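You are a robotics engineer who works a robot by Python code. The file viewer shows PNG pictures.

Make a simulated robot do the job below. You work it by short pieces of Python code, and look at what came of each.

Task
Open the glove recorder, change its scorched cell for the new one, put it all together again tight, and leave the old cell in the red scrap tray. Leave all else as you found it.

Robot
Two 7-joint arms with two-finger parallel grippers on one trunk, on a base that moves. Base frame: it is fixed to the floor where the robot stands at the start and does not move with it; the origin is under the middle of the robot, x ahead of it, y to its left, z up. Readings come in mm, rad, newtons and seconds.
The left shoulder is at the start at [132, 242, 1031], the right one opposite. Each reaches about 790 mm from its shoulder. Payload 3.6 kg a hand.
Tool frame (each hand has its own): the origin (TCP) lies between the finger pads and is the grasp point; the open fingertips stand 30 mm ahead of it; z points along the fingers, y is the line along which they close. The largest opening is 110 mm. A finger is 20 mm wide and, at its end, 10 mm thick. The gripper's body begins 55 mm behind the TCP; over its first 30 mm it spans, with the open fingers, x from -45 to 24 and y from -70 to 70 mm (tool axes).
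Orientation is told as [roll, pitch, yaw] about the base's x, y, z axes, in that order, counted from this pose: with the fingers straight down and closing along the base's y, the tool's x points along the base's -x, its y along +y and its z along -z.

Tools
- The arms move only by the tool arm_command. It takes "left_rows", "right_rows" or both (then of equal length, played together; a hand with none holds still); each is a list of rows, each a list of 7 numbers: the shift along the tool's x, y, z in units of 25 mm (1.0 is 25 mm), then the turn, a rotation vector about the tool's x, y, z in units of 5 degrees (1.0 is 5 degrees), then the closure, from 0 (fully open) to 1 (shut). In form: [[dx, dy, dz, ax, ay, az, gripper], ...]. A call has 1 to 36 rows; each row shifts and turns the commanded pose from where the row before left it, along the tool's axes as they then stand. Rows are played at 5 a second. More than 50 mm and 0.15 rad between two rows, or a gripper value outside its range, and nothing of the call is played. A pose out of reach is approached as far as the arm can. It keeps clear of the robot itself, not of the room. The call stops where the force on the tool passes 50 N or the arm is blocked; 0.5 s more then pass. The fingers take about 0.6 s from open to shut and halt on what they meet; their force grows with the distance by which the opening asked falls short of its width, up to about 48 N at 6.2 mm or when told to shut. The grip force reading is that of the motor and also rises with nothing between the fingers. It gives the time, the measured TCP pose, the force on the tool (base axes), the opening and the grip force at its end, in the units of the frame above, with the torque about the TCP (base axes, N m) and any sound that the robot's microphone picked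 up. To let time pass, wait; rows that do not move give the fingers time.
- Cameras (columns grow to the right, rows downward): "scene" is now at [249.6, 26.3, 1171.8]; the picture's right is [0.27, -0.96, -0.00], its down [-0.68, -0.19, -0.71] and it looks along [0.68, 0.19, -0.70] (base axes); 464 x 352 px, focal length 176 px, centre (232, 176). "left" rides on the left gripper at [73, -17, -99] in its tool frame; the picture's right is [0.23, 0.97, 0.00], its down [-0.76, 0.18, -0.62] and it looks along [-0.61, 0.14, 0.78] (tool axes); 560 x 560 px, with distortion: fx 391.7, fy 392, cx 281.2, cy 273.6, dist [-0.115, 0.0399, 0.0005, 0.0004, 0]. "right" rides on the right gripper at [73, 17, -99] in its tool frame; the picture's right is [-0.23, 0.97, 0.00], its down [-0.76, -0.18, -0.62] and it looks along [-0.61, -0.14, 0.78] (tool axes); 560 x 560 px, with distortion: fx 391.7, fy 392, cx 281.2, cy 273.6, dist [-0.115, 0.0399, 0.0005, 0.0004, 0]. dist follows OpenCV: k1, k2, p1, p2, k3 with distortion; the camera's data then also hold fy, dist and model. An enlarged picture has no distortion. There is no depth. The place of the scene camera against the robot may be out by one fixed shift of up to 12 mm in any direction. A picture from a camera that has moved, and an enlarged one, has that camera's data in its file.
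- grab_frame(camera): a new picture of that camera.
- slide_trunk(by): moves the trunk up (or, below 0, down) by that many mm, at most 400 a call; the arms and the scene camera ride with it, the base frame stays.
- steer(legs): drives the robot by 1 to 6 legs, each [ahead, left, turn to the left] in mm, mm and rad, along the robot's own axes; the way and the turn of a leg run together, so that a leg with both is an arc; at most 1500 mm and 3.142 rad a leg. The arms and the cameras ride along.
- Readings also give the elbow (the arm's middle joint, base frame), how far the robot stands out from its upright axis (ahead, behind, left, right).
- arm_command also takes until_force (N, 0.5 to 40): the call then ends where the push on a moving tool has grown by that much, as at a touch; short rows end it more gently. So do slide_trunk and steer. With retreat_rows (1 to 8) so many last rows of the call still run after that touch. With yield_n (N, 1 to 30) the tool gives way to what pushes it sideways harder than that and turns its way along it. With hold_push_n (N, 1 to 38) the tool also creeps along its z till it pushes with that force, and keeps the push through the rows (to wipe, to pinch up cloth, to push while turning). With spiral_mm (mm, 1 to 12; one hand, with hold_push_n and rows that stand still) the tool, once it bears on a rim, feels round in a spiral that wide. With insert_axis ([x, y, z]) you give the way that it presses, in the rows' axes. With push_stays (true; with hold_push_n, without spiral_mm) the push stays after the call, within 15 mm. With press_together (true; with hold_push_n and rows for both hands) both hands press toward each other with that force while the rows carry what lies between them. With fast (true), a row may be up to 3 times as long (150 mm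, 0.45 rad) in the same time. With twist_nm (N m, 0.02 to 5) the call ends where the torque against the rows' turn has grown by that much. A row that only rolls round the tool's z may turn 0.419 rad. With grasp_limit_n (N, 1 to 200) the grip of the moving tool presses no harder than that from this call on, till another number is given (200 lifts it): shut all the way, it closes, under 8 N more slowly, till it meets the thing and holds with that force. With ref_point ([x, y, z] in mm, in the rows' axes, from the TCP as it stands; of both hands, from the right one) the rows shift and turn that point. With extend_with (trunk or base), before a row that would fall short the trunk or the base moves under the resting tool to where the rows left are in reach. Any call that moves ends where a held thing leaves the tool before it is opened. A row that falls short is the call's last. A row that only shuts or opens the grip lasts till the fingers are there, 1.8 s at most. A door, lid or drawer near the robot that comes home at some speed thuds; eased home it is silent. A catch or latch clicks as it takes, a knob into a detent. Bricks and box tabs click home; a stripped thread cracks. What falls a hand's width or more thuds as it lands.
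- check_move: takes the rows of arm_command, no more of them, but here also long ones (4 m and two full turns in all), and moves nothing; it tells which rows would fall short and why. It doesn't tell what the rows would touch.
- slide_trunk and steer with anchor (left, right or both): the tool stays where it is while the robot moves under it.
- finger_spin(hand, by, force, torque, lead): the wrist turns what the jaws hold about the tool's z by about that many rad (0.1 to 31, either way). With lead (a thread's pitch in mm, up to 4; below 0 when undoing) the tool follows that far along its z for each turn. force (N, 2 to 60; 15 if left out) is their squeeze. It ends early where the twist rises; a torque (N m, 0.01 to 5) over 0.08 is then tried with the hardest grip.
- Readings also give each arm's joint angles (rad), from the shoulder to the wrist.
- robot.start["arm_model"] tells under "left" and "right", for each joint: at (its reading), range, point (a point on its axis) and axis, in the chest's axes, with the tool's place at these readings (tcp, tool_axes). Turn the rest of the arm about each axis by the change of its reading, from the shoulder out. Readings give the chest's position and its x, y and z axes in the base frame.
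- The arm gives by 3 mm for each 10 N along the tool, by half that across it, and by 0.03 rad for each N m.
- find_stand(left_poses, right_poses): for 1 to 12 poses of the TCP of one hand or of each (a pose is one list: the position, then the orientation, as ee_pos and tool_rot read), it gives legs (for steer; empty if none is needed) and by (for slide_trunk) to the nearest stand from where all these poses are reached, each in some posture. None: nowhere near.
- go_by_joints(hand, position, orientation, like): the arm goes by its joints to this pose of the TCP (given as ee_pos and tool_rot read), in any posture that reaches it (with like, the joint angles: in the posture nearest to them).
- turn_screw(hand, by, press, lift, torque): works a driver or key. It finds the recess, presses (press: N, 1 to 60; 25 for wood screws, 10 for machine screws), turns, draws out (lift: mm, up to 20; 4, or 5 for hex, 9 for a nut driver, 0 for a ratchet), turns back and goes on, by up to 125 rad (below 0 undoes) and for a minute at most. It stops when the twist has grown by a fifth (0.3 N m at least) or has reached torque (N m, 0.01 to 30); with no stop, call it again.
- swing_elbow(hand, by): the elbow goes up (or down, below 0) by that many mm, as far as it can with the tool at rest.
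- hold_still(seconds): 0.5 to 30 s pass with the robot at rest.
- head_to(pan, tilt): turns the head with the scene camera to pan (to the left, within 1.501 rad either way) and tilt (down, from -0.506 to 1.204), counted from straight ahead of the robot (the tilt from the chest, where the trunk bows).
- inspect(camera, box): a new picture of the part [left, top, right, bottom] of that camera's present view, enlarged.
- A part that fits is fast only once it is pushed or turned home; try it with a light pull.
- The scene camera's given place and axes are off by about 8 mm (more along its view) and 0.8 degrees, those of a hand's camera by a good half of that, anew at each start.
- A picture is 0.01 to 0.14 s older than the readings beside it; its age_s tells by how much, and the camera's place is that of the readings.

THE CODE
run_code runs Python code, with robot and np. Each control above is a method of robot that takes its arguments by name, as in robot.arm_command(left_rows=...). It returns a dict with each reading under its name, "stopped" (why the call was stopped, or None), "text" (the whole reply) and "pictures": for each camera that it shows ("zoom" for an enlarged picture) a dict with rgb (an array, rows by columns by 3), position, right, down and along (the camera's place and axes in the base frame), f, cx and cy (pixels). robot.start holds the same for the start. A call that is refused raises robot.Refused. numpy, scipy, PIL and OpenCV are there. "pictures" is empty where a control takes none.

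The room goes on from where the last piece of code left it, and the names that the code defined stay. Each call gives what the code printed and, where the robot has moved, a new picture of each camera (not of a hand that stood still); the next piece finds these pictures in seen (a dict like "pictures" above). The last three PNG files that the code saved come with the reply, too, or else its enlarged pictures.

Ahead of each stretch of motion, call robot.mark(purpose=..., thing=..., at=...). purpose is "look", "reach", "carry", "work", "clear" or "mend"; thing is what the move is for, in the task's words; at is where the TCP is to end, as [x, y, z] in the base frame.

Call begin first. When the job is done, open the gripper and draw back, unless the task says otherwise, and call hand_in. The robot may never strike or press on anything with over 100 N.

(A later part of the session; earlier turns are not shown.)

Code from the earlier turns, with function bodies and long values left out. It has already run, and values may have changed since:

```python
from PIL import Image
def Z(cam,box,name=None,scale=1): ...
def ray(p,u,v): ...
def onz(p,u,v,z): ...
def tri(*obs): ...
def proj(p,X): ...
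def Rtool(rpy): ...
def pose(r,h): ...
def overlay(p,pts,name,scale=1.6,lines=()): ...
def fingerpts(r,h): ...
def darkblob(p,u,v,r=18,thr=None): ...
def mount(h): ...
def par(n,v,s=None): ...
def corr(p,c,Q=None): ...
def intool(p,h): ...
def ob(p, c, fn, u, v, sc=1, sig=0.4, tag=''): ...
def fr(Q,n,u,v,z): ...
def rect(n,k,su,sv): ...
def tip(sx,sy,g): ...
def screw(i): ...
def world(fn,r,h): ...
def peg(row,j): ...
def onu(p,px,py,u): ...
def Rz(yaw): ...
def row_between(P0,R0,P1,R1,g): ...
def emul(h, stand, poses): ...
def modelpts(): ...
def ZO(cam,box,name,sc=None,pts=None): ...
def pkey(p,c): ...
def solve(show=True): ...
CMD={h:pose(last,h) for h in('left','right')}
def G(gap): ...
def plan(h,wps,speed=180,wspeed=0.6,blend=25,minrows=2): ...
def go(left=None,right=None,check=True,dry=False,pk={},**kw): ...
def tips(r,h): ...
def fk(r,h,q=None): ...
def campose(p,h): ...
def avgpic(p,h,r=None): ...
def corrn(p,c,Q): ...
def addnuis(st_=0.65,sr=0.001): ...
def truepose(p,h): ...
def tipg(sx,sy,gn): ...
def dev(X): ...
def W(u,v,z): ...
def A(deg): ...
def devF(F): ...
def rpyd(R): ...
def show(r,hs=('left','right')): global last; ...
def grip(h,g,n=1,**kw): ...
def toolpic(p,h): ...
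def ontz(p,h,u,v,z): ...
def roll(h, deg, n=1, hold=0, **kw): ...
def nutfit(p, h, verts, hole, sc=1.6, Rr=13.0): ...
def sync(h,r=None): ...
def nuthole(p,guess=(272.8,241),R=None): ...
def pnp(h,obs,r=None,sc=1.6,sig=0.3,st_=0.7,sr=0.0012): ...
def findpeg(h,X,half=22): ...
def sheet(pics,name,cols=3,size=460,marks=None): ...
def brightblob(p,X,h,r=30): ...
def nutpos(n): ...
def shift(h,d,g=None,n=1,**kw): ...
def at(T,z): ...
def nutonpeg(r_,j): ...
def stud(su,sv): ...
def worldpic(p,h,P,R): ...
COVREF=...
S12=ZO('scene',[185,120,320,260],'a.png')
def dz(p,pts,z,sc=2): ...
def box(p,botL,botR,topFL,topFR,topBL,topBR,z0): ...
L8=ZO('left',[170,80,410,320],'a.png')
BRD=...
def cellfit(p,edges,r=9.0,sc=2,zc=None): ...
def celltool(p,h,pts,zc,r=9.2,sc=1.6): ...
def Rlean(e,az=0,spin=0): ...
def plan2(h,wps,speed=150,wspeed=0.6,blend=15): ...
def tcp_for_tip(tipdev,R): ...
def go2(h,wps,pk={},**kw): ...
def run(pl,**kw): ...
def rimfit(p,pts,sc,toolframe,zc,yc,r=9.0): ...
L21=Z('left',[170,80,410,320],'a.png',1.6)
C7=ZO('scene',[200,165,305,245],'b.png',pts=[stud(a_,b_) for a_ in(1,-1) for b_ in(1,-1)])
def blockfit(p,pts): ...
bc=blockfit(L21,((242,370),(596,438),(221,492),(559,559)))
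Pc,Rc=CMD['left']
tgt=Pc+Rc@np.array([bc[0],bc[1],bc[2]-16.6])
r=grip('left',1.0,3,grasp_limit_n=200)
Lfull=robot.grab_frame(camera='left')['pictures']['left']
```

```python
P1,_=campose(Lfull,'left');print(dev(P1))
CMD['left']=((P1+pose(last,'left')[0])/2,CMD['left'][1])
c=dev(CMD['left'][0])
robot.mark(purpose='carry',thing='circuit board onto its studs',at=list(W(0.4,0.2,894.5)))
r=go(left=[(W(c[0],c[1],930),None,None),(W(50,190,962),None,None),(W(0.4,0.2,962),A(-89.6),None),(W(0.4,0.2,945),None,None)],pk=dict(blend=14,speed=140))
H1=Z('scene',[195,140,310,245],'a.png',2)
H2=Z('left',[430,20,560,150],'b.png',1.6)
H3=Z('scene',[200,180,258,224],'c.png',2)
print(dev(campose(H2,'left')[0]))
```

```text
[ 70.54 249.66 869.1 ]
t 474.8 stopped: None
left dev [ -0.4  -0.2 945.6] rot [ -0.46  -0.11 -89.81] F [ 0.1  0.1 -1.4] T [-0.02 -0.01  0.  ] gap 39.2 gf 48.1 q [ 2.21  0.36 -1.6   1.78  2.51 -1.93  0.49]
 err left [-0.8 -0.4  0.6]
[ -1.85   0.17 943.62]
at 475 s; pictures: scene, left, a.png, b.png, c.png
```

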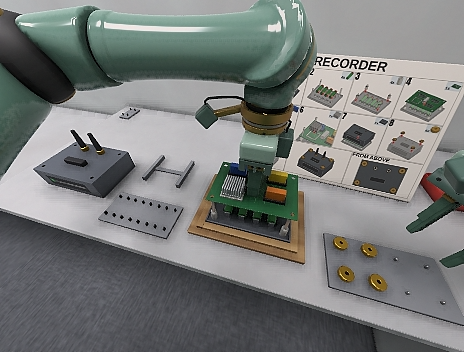

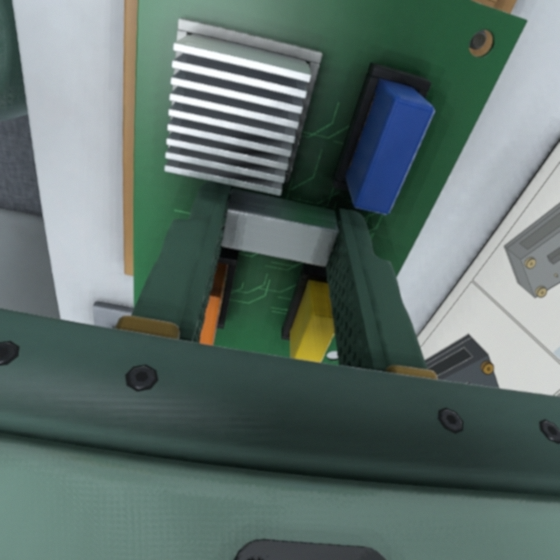

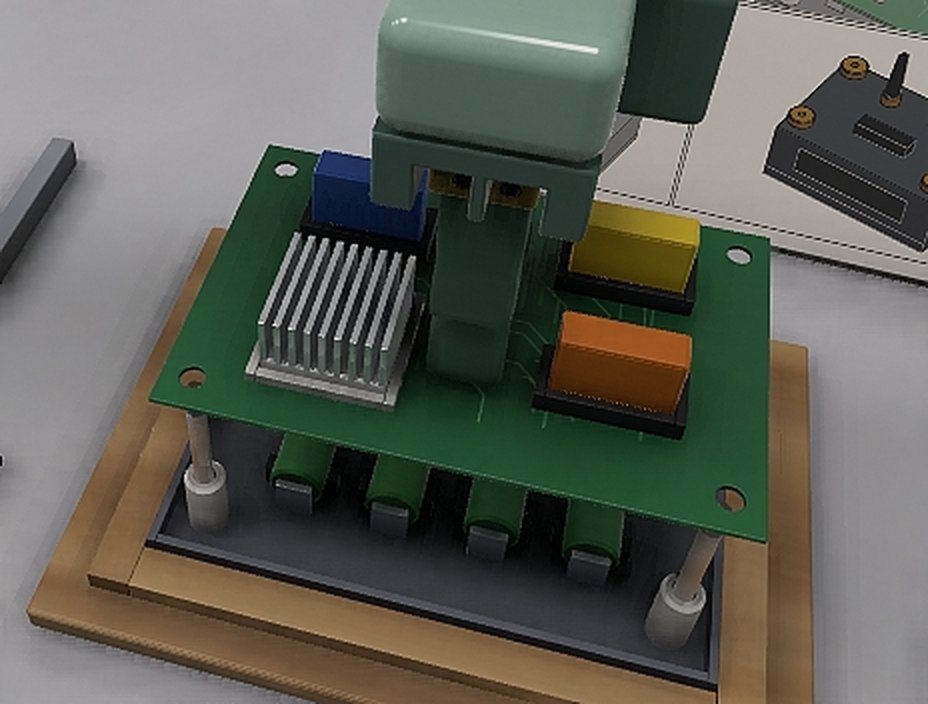

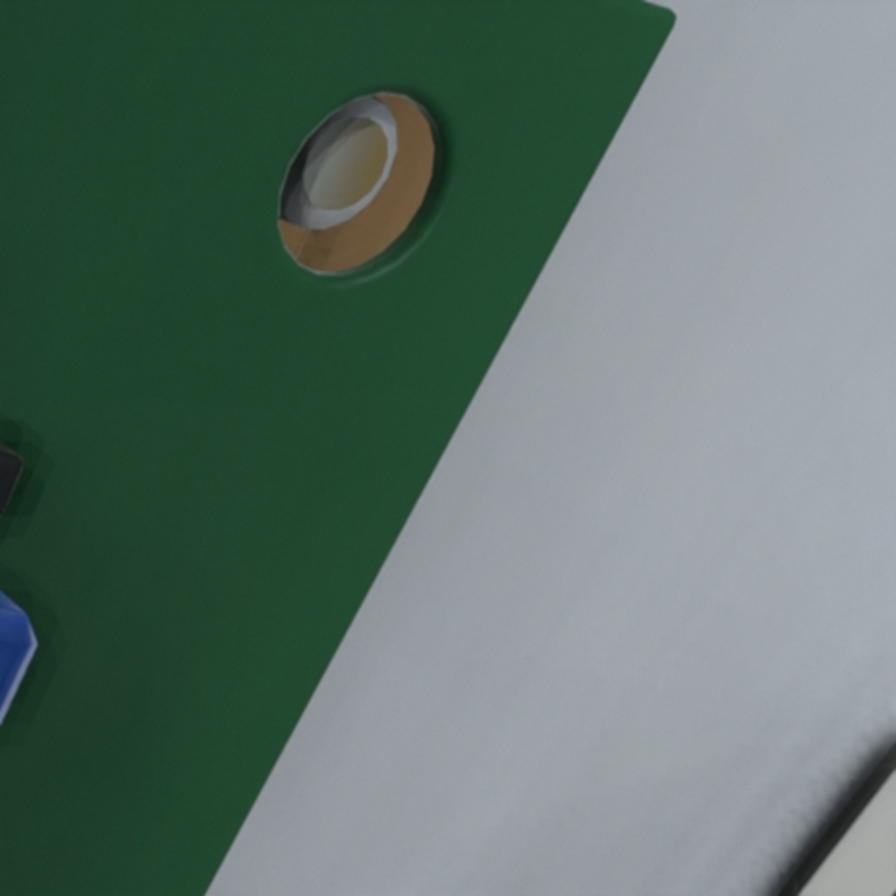

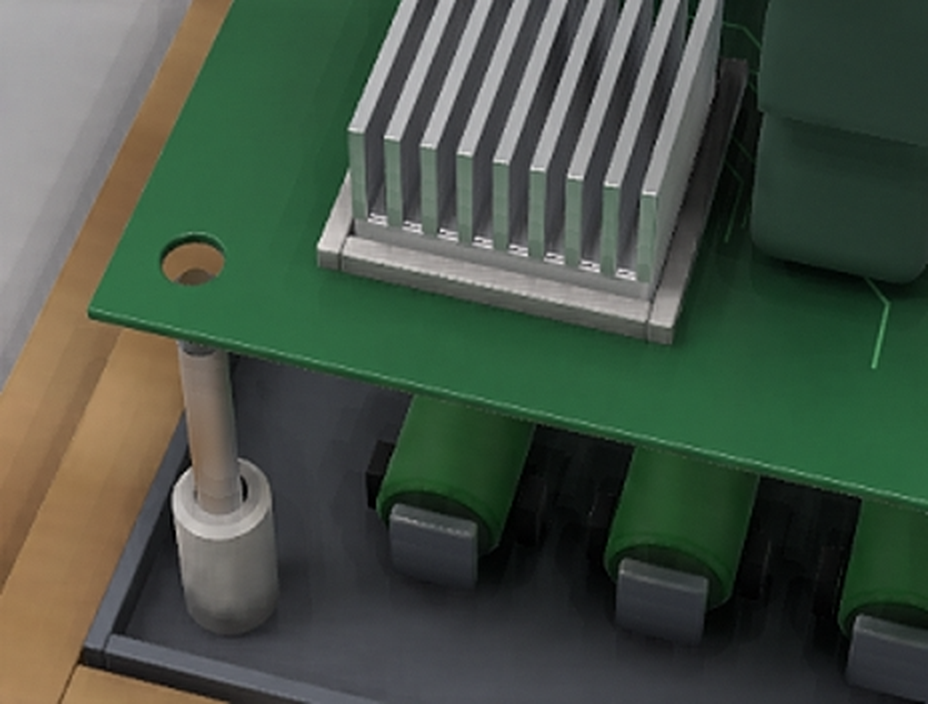

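```python
h1=corr(H1,'scene');c7=corr(C7,'scene');h3=corr(H3,'scene')
print('C7 studs',dz(c7,((229,14),(106,286),(816,127),(801,443)),905),'spacers',dz(c7,((123,406),(751,558)),859.7))
print('H1 spacers',dz(h1,((205,480),(682,595)),859.7))
hp=((286,168),(191.5,376),(739.5,254.5),(731,498))
for z in(909,910,911,912,913):
    Hh=np.array(dz(h1,hp,z));print(z,Hh[:,:2].tolist(),'len',(Hh[0,1]-Hh[2,1]+Hh[1,1]-Hh[3,1])/2,'ctr',Hh.mean(0)[:2])
for z in(32.5,33.5): print('hole in tool',ontz(H2,'left',365/1.6,189/1.6,z))
for z in(37,38,39,40,41): print('stud in tool',ontz(H2,'left',346/1.6,165/1.6,z))
H4=Z('left',[300,320,380,400],'a.png',1.6)
H5=Z('scene',[258,195,316,239],'b.png',2)
```

```text
C7 studs [[45.6, 73.7, 905.0], [-45.9, 74.1, 905.0], [45.4, -73.6, 905.0], [-45.5, -73.4, 905.0]] spacers [[-46.4, 73.1, 859.7], [-46.3, -73.5, 859.7]]
H1 spacers [[-47.2, 73.0, 859.7], [-46.9, -73.4, 859.7]]
909 [[47.2, 74.1], [-45.2, 74.3], [47.0, -74.9], [-45.1, -75.2]] len 149.25 ctr [ 0.97 -0.43]
910 [[46.1, 73.7], [-45.9, 74.0], [46.0, -74.7], [-45.8, -75.0]] len 148.7 ctr [ 0.1 -0.5]
911 [[45.0, 73.4], [-46.6, 73.7], [44.9, -74.5], [-46.6, -74.8]] len 148.20000000000002 ctr [-0.83 -0.55]
912 [[44.0, 73.0], [-47.4, 73.3], [43.8, -74.3], [-47.3, -74.5]] len 147.55 ctr [-1.72 -0.62]
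913 [[42.9, 72.7], [-48.1, 73.0], [42.7, -74.1], [-48.0, -74.3]] len 147.05 ctr [-2.62 -0.68]
hole in tool [73.12 45.84 32.5 ]
hole in tool [73.12 46.31 33.5 ]
stud in tool [73.79 46.5  37.  ]
stud in tool [73.8  46.96 38.  ]
stud in tool [73.8  47.42 39.  ]
stud in tool [73.8  47.88 40.  ]
stud in tool [73.8  48.34 41.  ]
at 475 s; pictures: a.png, b.png
```

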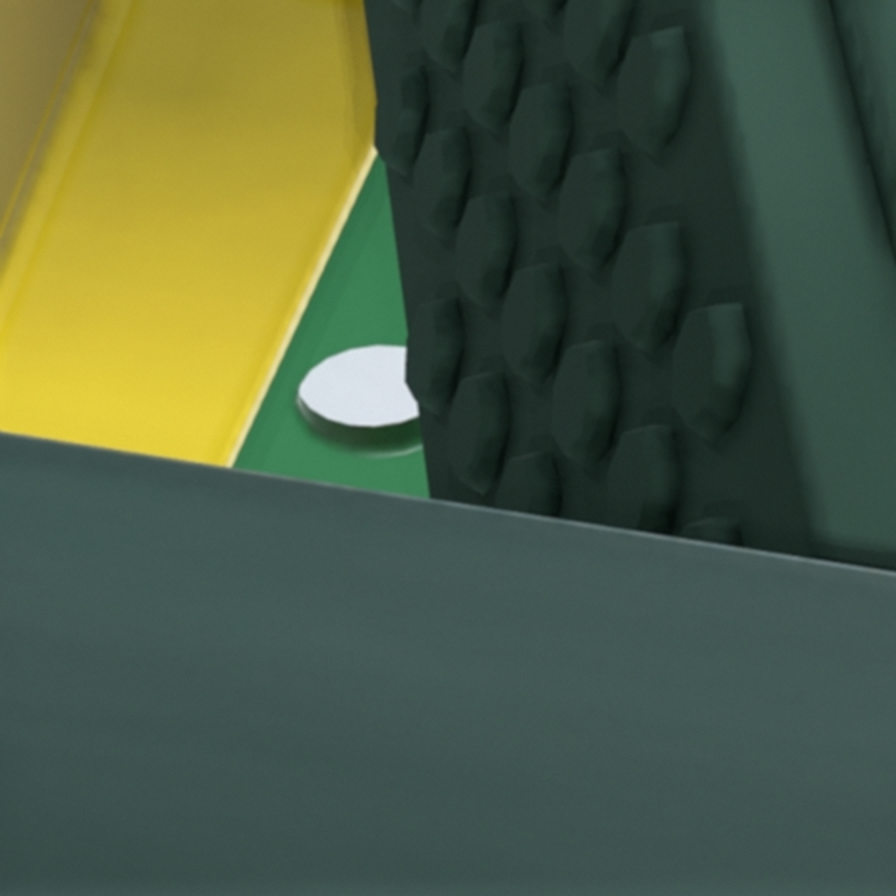

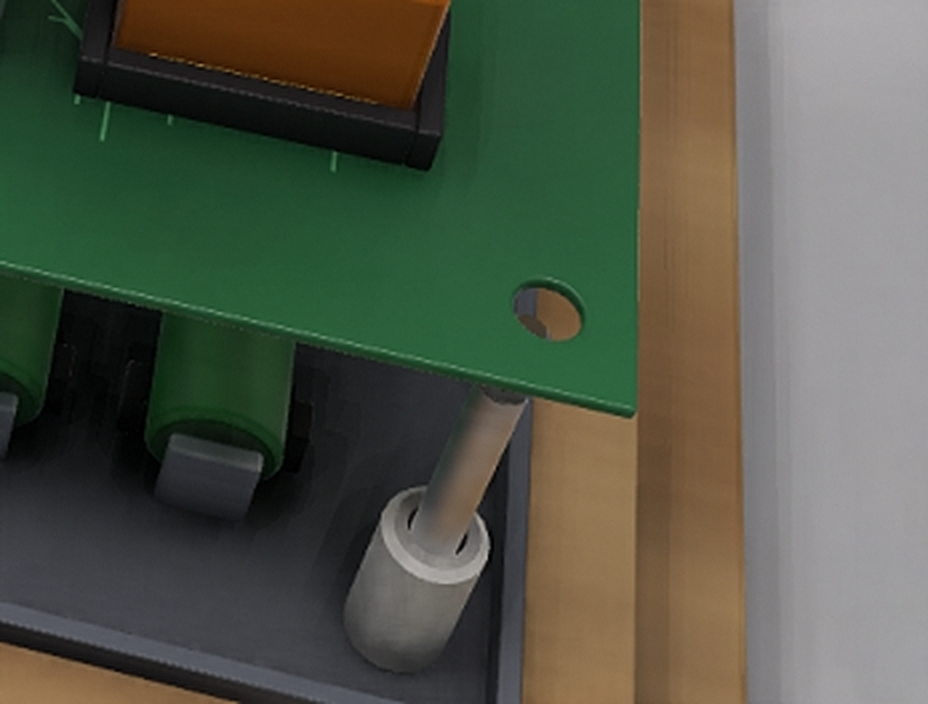

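```python
CMD['left']=(W(-0.9,-0.5,944.8),CMD['left'][1])
r=go(left=[(W(0.4,0.2,942),None,None),(W(0.4,0.2,890),None,None)],pk=dict(speed=22,blend=1.5),until_force=4.5)
H6=Z('scene',[200,160,305,245],'a.png',2)
H7=Z('left',[430,20,560,150],'b.png',1.6)
print(dev(campose(H7,'left')[0]))
```

```text
t 478.1 stopped: stopped in row 14 (left hand): the force on the tool changed by as much as was asked; the commanded pose now lies on the row's line, as far along as the tool got
left dev [ -0.2   1.2 894.4] rot [ -0.29  -0.23 -89.87] F [ 0.3 -0.1 -0.6] T [ 0.04 -0.05  0.01] gap 39.2 gf 48.4 q [ 2.1   0.36 -1.62  1.83  2.36 -1.87  0.48]
stopped in row 14 (left hand): the force on the tool changed by as much as was asked; the commanded pose now lies on the row's line, as far along as the tool got
{'stopped in row 14 (left hand)': "the force on the tool changed by as much as was asked; the commanded pose now lies on the row's line, as far along as the tool got"}
 err left [-0.6  1.   4.4]
[  0.56  -0.55 894.73]
at 478 s; pictures: scene, left, a.png, b.png
```

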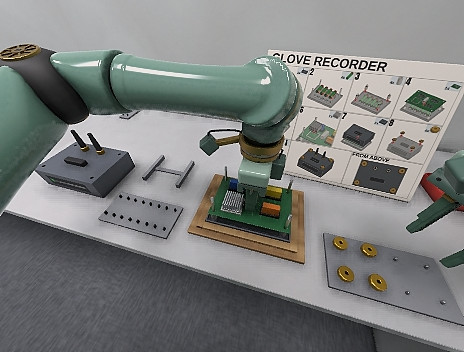

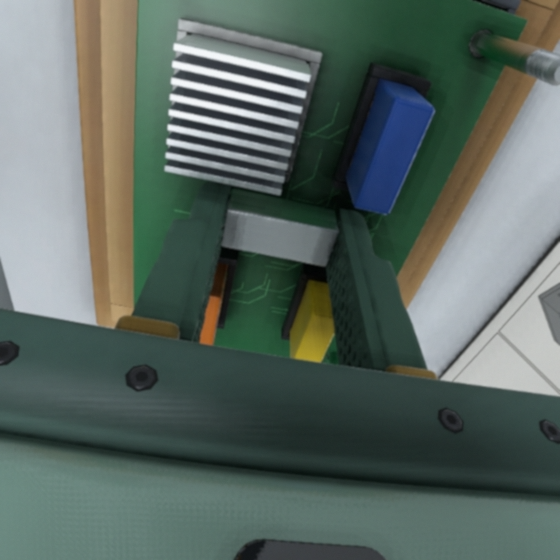

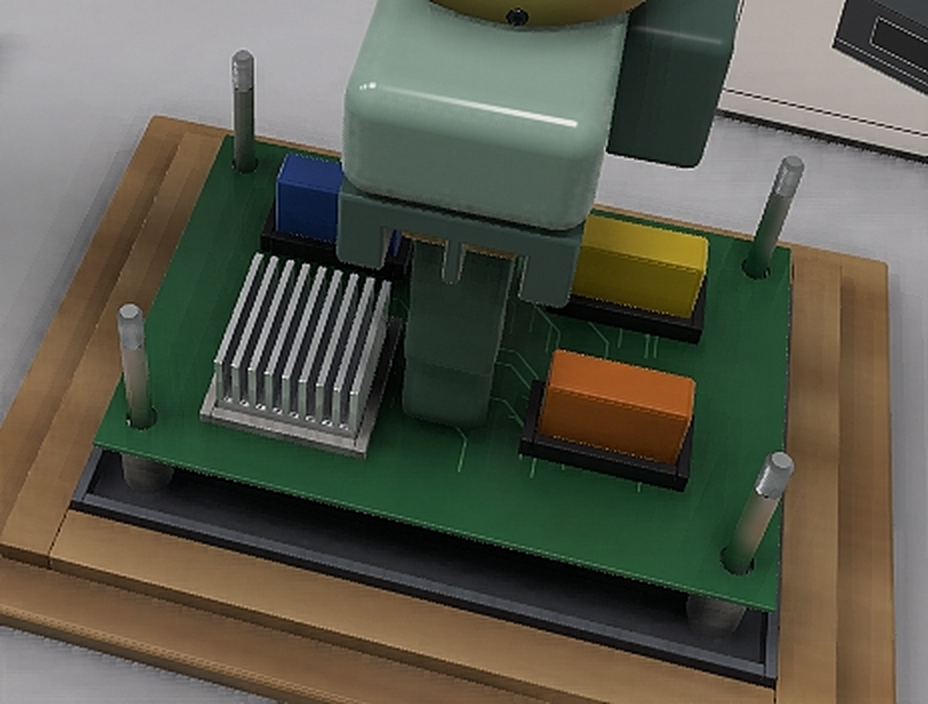

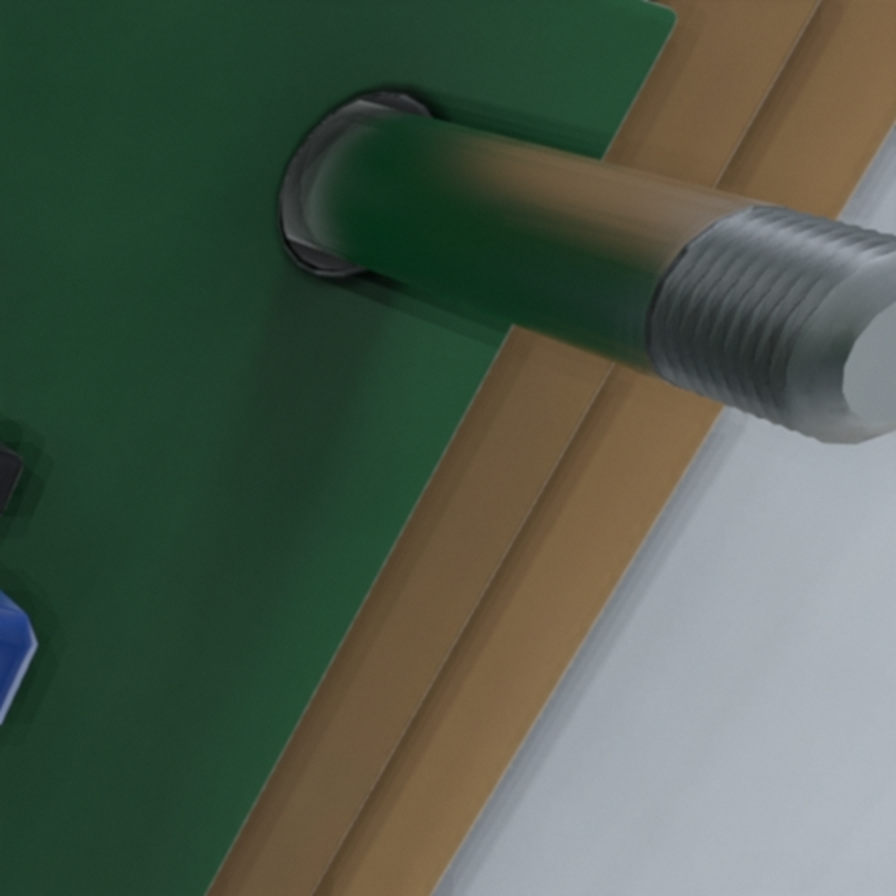

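```python
CMD['left']=(W(0.3,0.3,894.4),CMD['left'][1])
robot.mark(purpose='clear',thing='circuit board',at=list(W(0.3,0.3,960)))
r=grip('left',G(50))
print(dev(campose(COVREF['table_full'],'left')[0]),dev(pose(COVREF['table_r'],'left')[0]))
robot.mark(purpose='reach',thing='cover of the glove recorder',at=list(W(-15.5,450.5,906.7)))
r=go(left=[(W(0.3,0.3,965),None,None),(W(-15.5,330,968),A(-89.8),G(32)),(W(-15.5,450.5,960),None,None),(W(-15.5,450.5,907.2),None,None)],pk=dict(blend=18))
Lfull=robot.grab_frame(camera='left')['pictures']['left']
H8=Z('left',[466,15,560,109])
Image.fromarray(np.hstack([COVREF['table_full']['rgb'],Lfull['rgb']])).save('a.png')
Image.fromarray(np.hstack([COVREF['table_hole']['rgb'],H8['rgb']])).save('b.png')
B2=ZO('scene',[200,160,305,245],'c.png',pts=[stud(a_,b_) for a_ in(1,-1) for b_ in(1,-1)])
print(dev(campose(Lfull,'left')[0]))
```

```text
t 478.6 stopped: None
left dev [  1.3   0.2 894.9] rot [ -0.29  -0.23 -89.87] F [ 0.5  0.8 -0.1] T [-0.01  0.02  0.01] gap 49.8 gf 0.0 q [ 2.1   0.36 -1.62  1.82  2.36 -1.87  0.48]
left_mean force: [0.17, -0.33, 0.19] | right_mean force: [0.0, -0.02, -0.07]
{'left_mean force': [0.17, -0.33, 0.19], 'right_mean force': [0.0, -0.02, -0.07]}
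[-15.77 449.33 906.49] [-14.55 450.24 906.7 ]
t 482.6 stopped: None
left dev [-11.9 451.5 906.2] rot [ -0.29   0.   -90.1 ] F [ 0.3 -0.1  0.5] T [0.   0.02 0.01] gap 32.0 gf 0.2 q [ 2.08  1.45 -1.56  1.74  2.41 -2.21 -0.5 ]
 err left [ 3.6  1.  -1. ]
[-12.56 452.06 907.11]
at 483 s; pictures: scene, left, a.png, b.png, c.png
```

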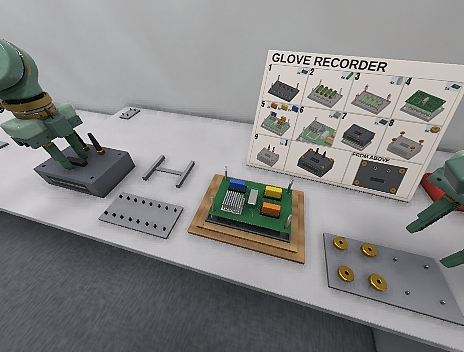

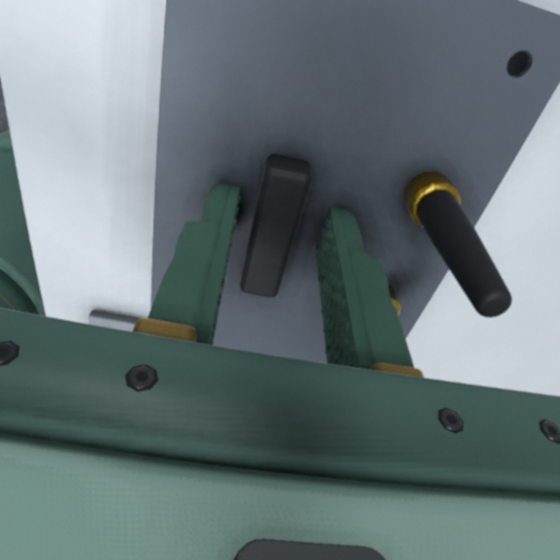

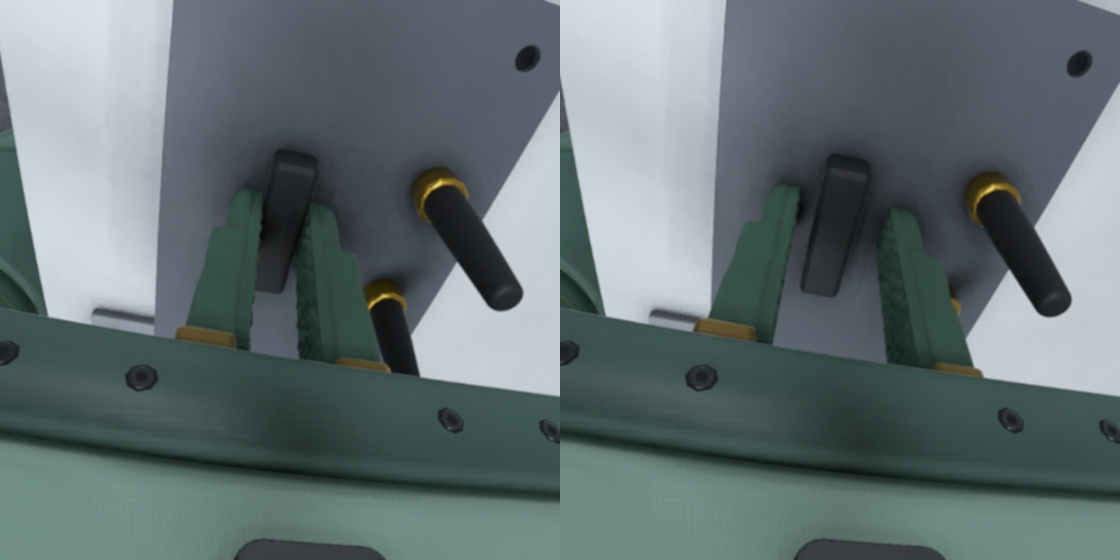

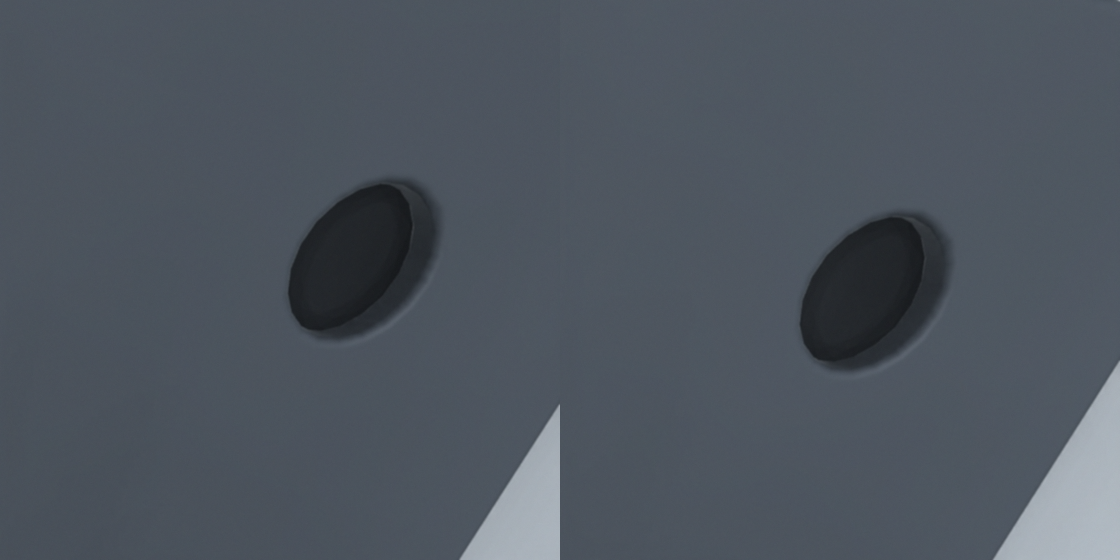

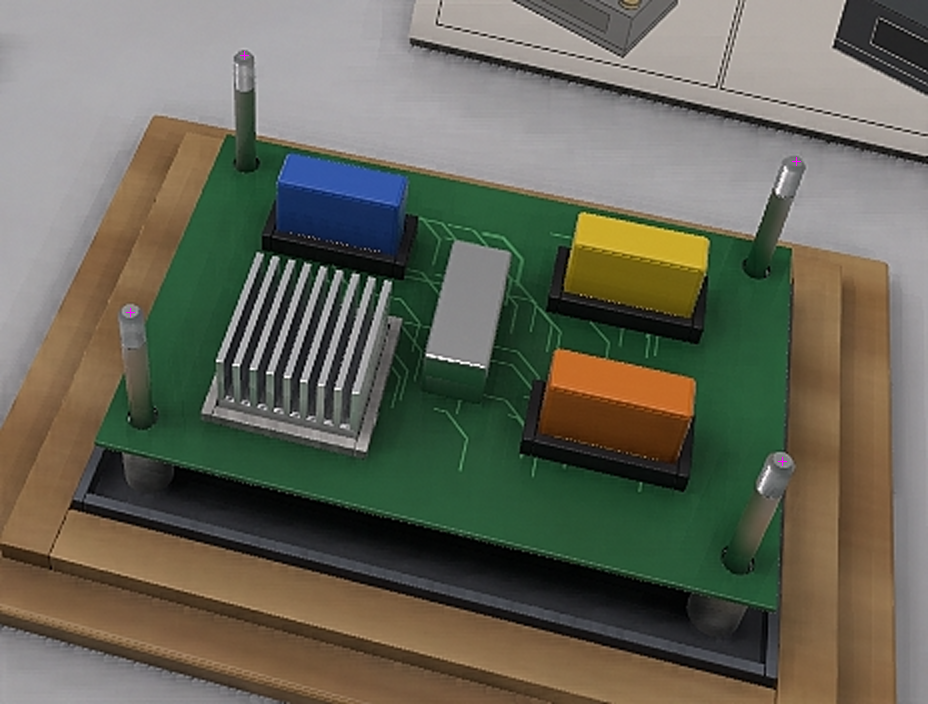

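```python
h0=ontz(COVREF['table_hole'],'left',363,260,32.3);h1_=ontz(H8,'left',314,293,32.3);print(h0,h1_,h1_-h0)
d_=h1_-h0
r=shift('left',[d_[0],d_[1],0.0],G(24))
r=grip('left',1.0,3)
H9=Z('left',[466,15,560,109]);Lfull=robot.grab_frame(camera='left')['pictures']['left']
Image.fromarray(np.hstack([COVREF['table_hole']['rgb'],H9['rgb']])).save('b.png')
Image.fromarray(np.hstack([COVREF['table_full']['rgb'],Lfull['rgb']])).save('a.png')
print(dev(campose(Lfull,'left')[0]),rpyd(campose(Lfull,'left')[1]))
print('ref at studs',dev(campose(COVREF['full'],'left')[0]),rpyd(campose(COVREF['full'],'left')[1]),'hover',dev(campose(COVREF['hover_full'],'left')[0]),rpyd(campose(COVREF['hover_full'],'left')[1]))
```

```text
[73.31 61.75 32.3 ] [71.24 60.07 32.3 ] [-2.07 -1.67  0.  ]
t 483.4 stopped: None
left dev [-14.  450.  906.1] rot [ -0.29   0.   -90.15] F [-0.8 -0.4  0.6] T [-0.02  0.03  0.  ] gap 24.3 gf 0.0 q [ 2.08  1.45 -1.56  1.75  2.41 -2.21 -0.49]
t 484.4 stopped: None
left dev [-13.5 450.2 906.4] rot [ -0.29   0.   -90.15] F [ 0.1 -0.  -0.4] T [ 0.05  0.11 -0.01] gap 15.0 gf 48.6 q [ 2.08  1.45 -1.56  1.75  2.41 -2.21 -0.49]
left_mean force: [-0.04, 0.21, 0.24] | right_mean force: [-0.01, 0.11, -0.15]
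{'left_mean force': [-0.04, 0.21, 0.24], 'right_mean force': [-0.01, 0.11, -0.15]}
[-14.19 449.58 906.45] [ -0.35  -0.04 -90.26]
ref at studs [-17.14  -0.65 927.37] [ -0.34   0.03 -90.05] hover [ -15.44   -0.89 1020.33] [ -0.3    0.06 -90.1 ]
at 484 s; pictures: scene, left, b.png, a.png
```

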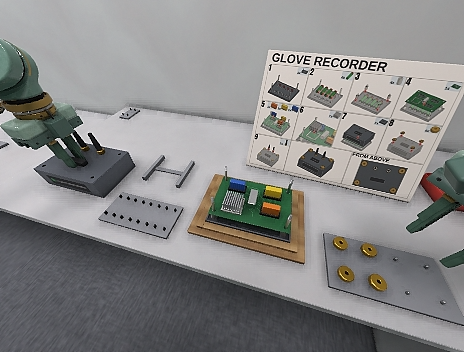

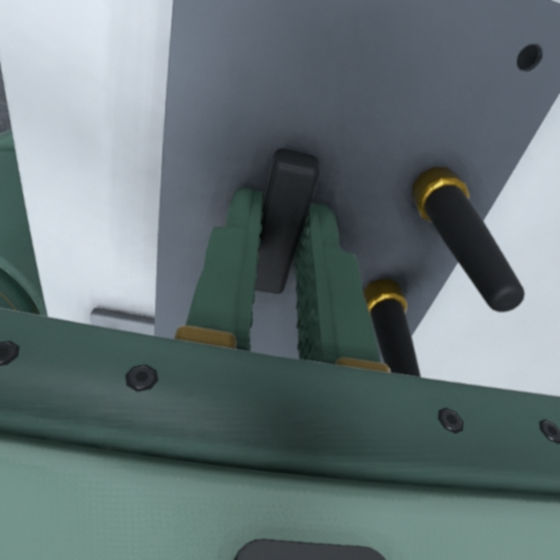

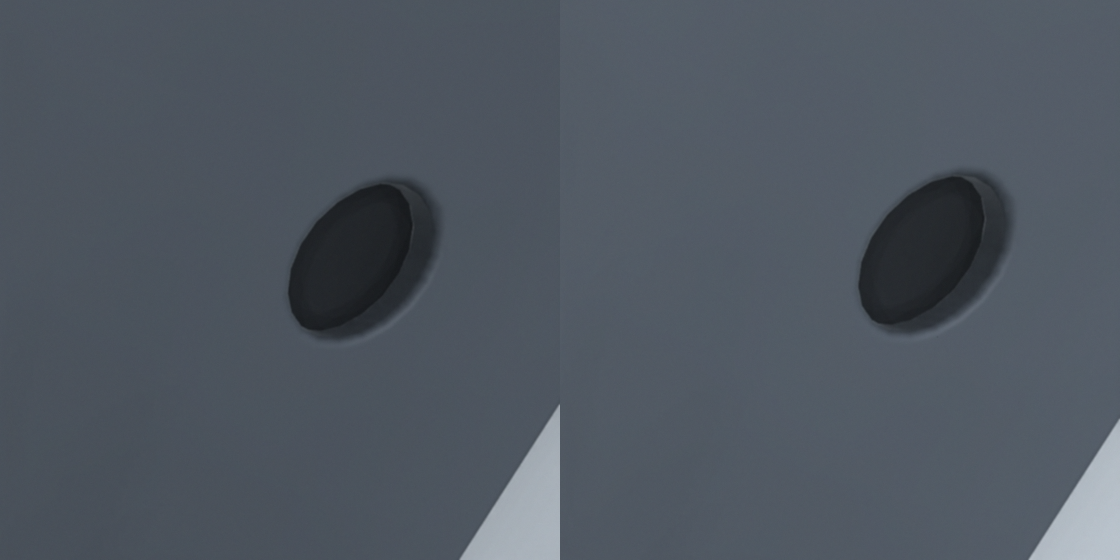

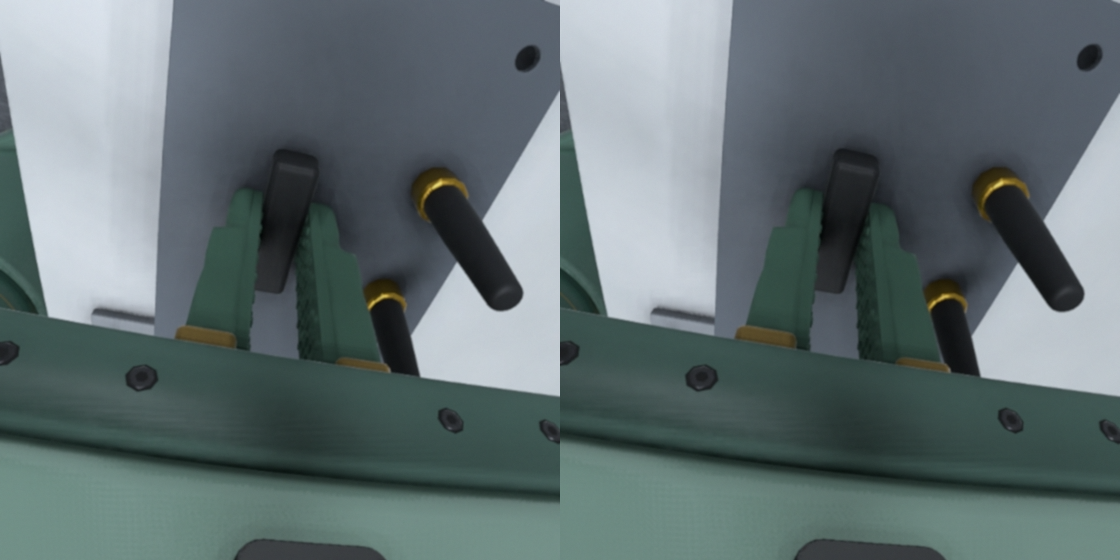

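```python
RC=Rtool([np.radians(-0.3),np.radians(0.0),A(-90.2)])
CMD['left']=(W(-13.9,449.9,906.4),RC)
RC2=Rtool([np.radians(-0.3),np.radians(0.05),A(-90.05)])
robot.mark(purpose='carry',thing='cover onto the glove recorder',at=list(W(-16,-0.6,927.3)))
r=go2('left',[(W(-13.9,449.9,960),None,None),(W(-15,330,1018),None,None),(W(-16,-0.6,1020),RC2,None),(W(-16,-0.6,1000),None,None)],pk=dict(speed=160,blend=14))
K1=Z('scene',[185,120,320,260],'a.png',2)
K2=Z('scene',[192,175,262,235],'b.png',2)
K3=Z('scene',[255,180,325,250],'c.png',2)
print(dev(campose(robot.grab_frame(camera='left')['pictures']['left'],'left')[0]))
```

```text
t 488.4 stopped: None
left dev [-16.8  -0.8 999.8] rot [ -0.52  -0.06 -90.15] F [-0.3 -1.  -2. ] T [-0.05  0.08 -0.01] gap 15.0 gf 48.3 q [ 2.4   0.35 -1.63  1.76  2.69 -1.95  0.46]
 err left [-0.8 -0.2 -0.2]
[-16.18  -1.21 999.66]
at 488 s; pictures: scene, left, a.png, b.png, c.png
```

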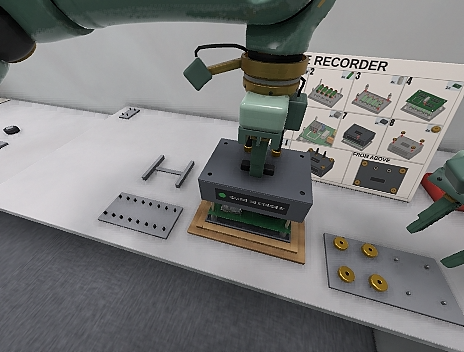

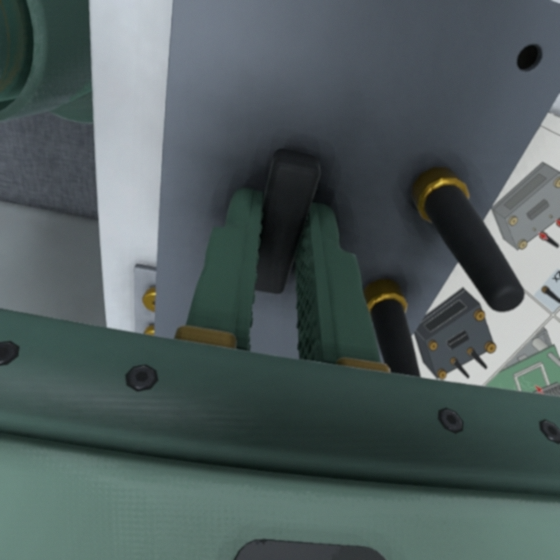

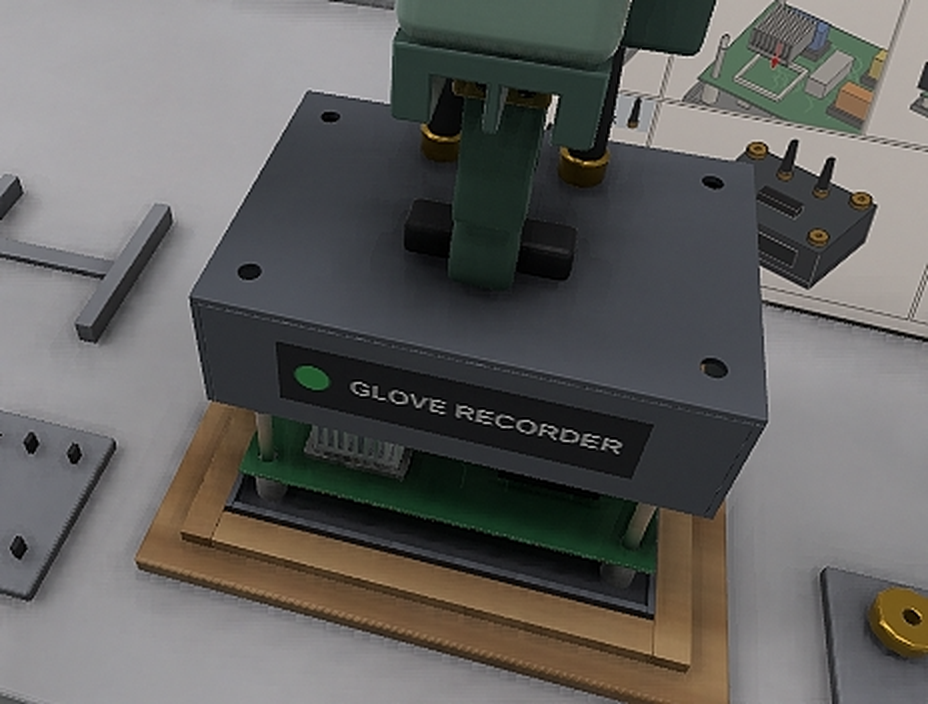

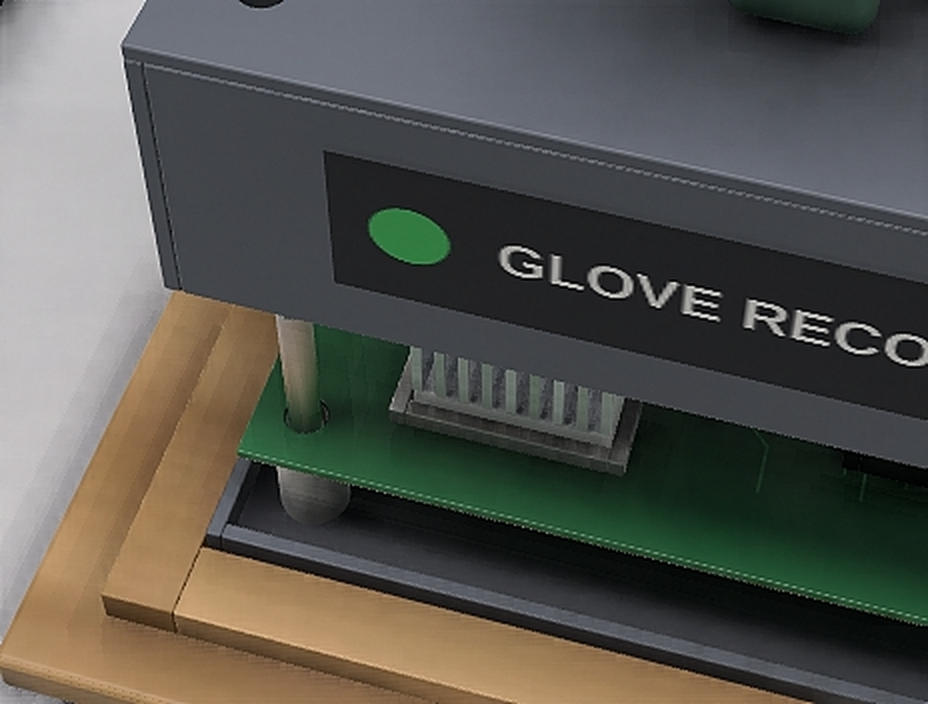

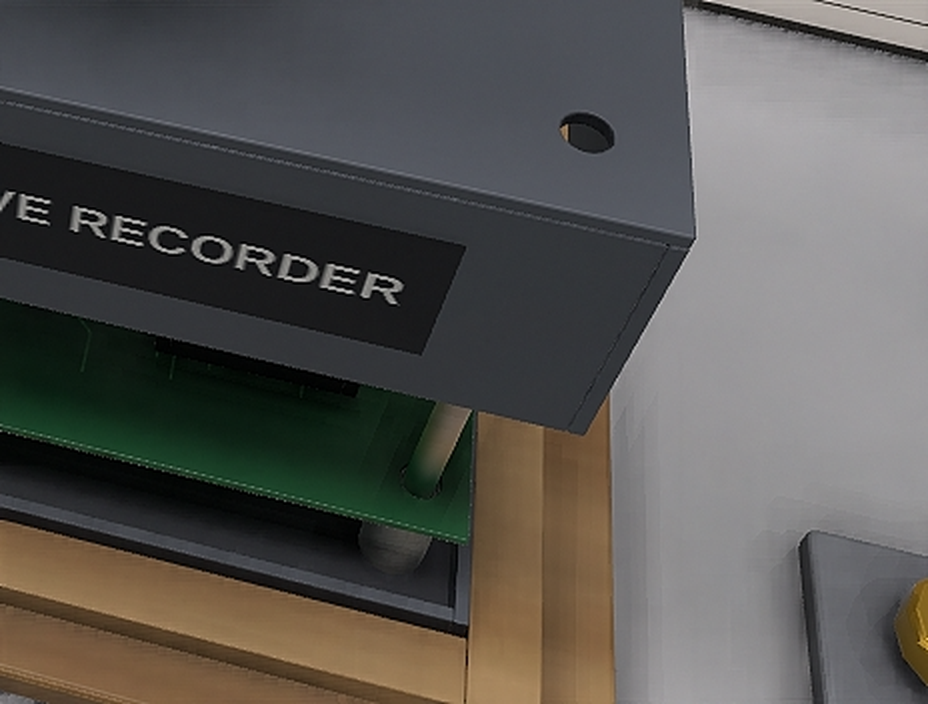

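```python
k1=corr(K1,'scene');s12=corr(S12,'scene');b2=corr(B2,'scene')
print('studs B2',dz(b2,((244,56),(130,311),(795,162),(782,460)),905),'frame',dz(b2,((51,555),(5,547)),836.8))
print('frame K1',dz(k1,((182,534),(690,665)),836.8),'frame S12',dz(s12,((185,534),(688,661)),836.8), 'frame C7',dz(c7,((22,546),),836.8))
hp=((330,117),(249,271.5),(713,183),(713.5,368))
for z in(966.5,967.5,968.5):
    Hh=np.array(dz(k1,hp,z));print(z,Hh[:,:2].tolist(),'len',(Hh[0,1]-Hh[2,1]+Hh[1,1]-Hh[3,1])/2,'ctr',Hh.mean(0)[:2])
hp=((332,81),(247,232),(724.5,144.5),(729,327))
for z in(986.5,987.5,988.5):
    Hh=np.array(dz(s12,hp,z));print(z,Hh[:,:2].tolist(),'len',(Hh[0,1]-Hh[2,1]+Hh[1,1]-Hh[3,1])/2,'ctr',Hh.mean(0)[:2])
```

```text
studs B2 [[45.7, 73.8, 905.0], [-45.8, 73.9, 905.0], [45.6, -73.8, 905.0], [-45.8, -73.8, 905.0]] frame [[-75.8, 89.4, 836.8], [-76.9, 101.5, 836.8]]
frame K1 [[-77.1, 102.4, 836.8], [-76.0, -103.0, 836.8]] frame S12 [[-77.3, 102.3, 836.8], [-75.1, -103.4, 836.8]] frame C7 [[-75.8, 89.6, 836.8]]
966.5 [[48.7, 73.5], [-43.7, 73.9], [47.4, -75.7], [-44.6, -75.4]] len 149.25 ctr [ 1.95 -0.93]
967.5 [[47.4, 73.1], [-44.6, 73.4], [46.0, -75.5], [-45.5, -75.1]] len 148.55 ctr [ 0.82 -1.02]
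968.5 [[46.0, 72.7], [-45.6, 73.0], [44.7, -75.2], [-46.4, -74.8]] len 147.85 ctr [-0.32 -1.08]
986.5 [[47.6, 72.6], [-44.3, 73.5], [46.8, -75.4], [-44.9, -75.4]] len 148.45 ctr [ 1.3  -1.18]
987.5 [[46.1, 72.1], [-45.3, 73.1], [45.3, -75.1], [-45.9, -75.1]] len 147.7 ctr [ 0.05 -1.25]
988.5 [[44.6, 71.6], [-46.4, 72.6], [43.9, -74.8], [-46.9, -74.8]] len 146.89999999999998 ctr [-1.2  -1.35]
at 488 s; pictures: none, as the robot has not moved
```

```python
RC3=Rtool([np.radians(-0.2),np.radians(0.05),A(-89.75)])
r=go2('left',[(W(-16,0.4,992),RC3,None),(W(-16,0.4,922),None,None)],pk=dict(speed=24,blend=1.5),until_force=5)
K4=ZO('scene',[195,150,310,250],'a.png',pts=[stud(a_,b_) for a_ in(1,-1) for b_ in(1,-1)])
K5=Z('left',[466,15,560,109])
Image.fromarray(np.hstack([COVREF['stud']['rgb'],K5['rgb']])).save('b.png')
Image.fromarray(COVREF['scene']['rgb']).resize((928,704),Image.LANCZOS).save('c.png')
print(dev(campose(K5,'left')[0]))
```

```text
t 492.4 stopped: stopped in row 17 (left hand): the force on the tool changed by as much as was asked; the commanded pose now lies on the row's line, as far along as the tool got
left dev [-15.9  -1.7 927.2] rot [ -0.06  -0.11 -89.81] F [ 1.4  1.9 -0.7] T [ 0.17  0.05 -0.09] gap 15.0 gf 47.9 q [ 2.24  0.36 -1.67  1.87  2.47 -1.82  0.48]
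stopped in row 17 (left hand): the force on the tool changed by as much as was asked; the commanded pose now lies on the row's line, as far along as the tool got
{'stopped in row 17 (left hand)': "the force on the tool changed by as much as was asked; the commanded pose now lies on the row's line, as far along as the tool got"}
 err left [ 0.1 -2.1  5.2]
[-16.01  -1.42 928.35]
at 492 s; pictures: scene, left, a.png, b.png, c.png
```

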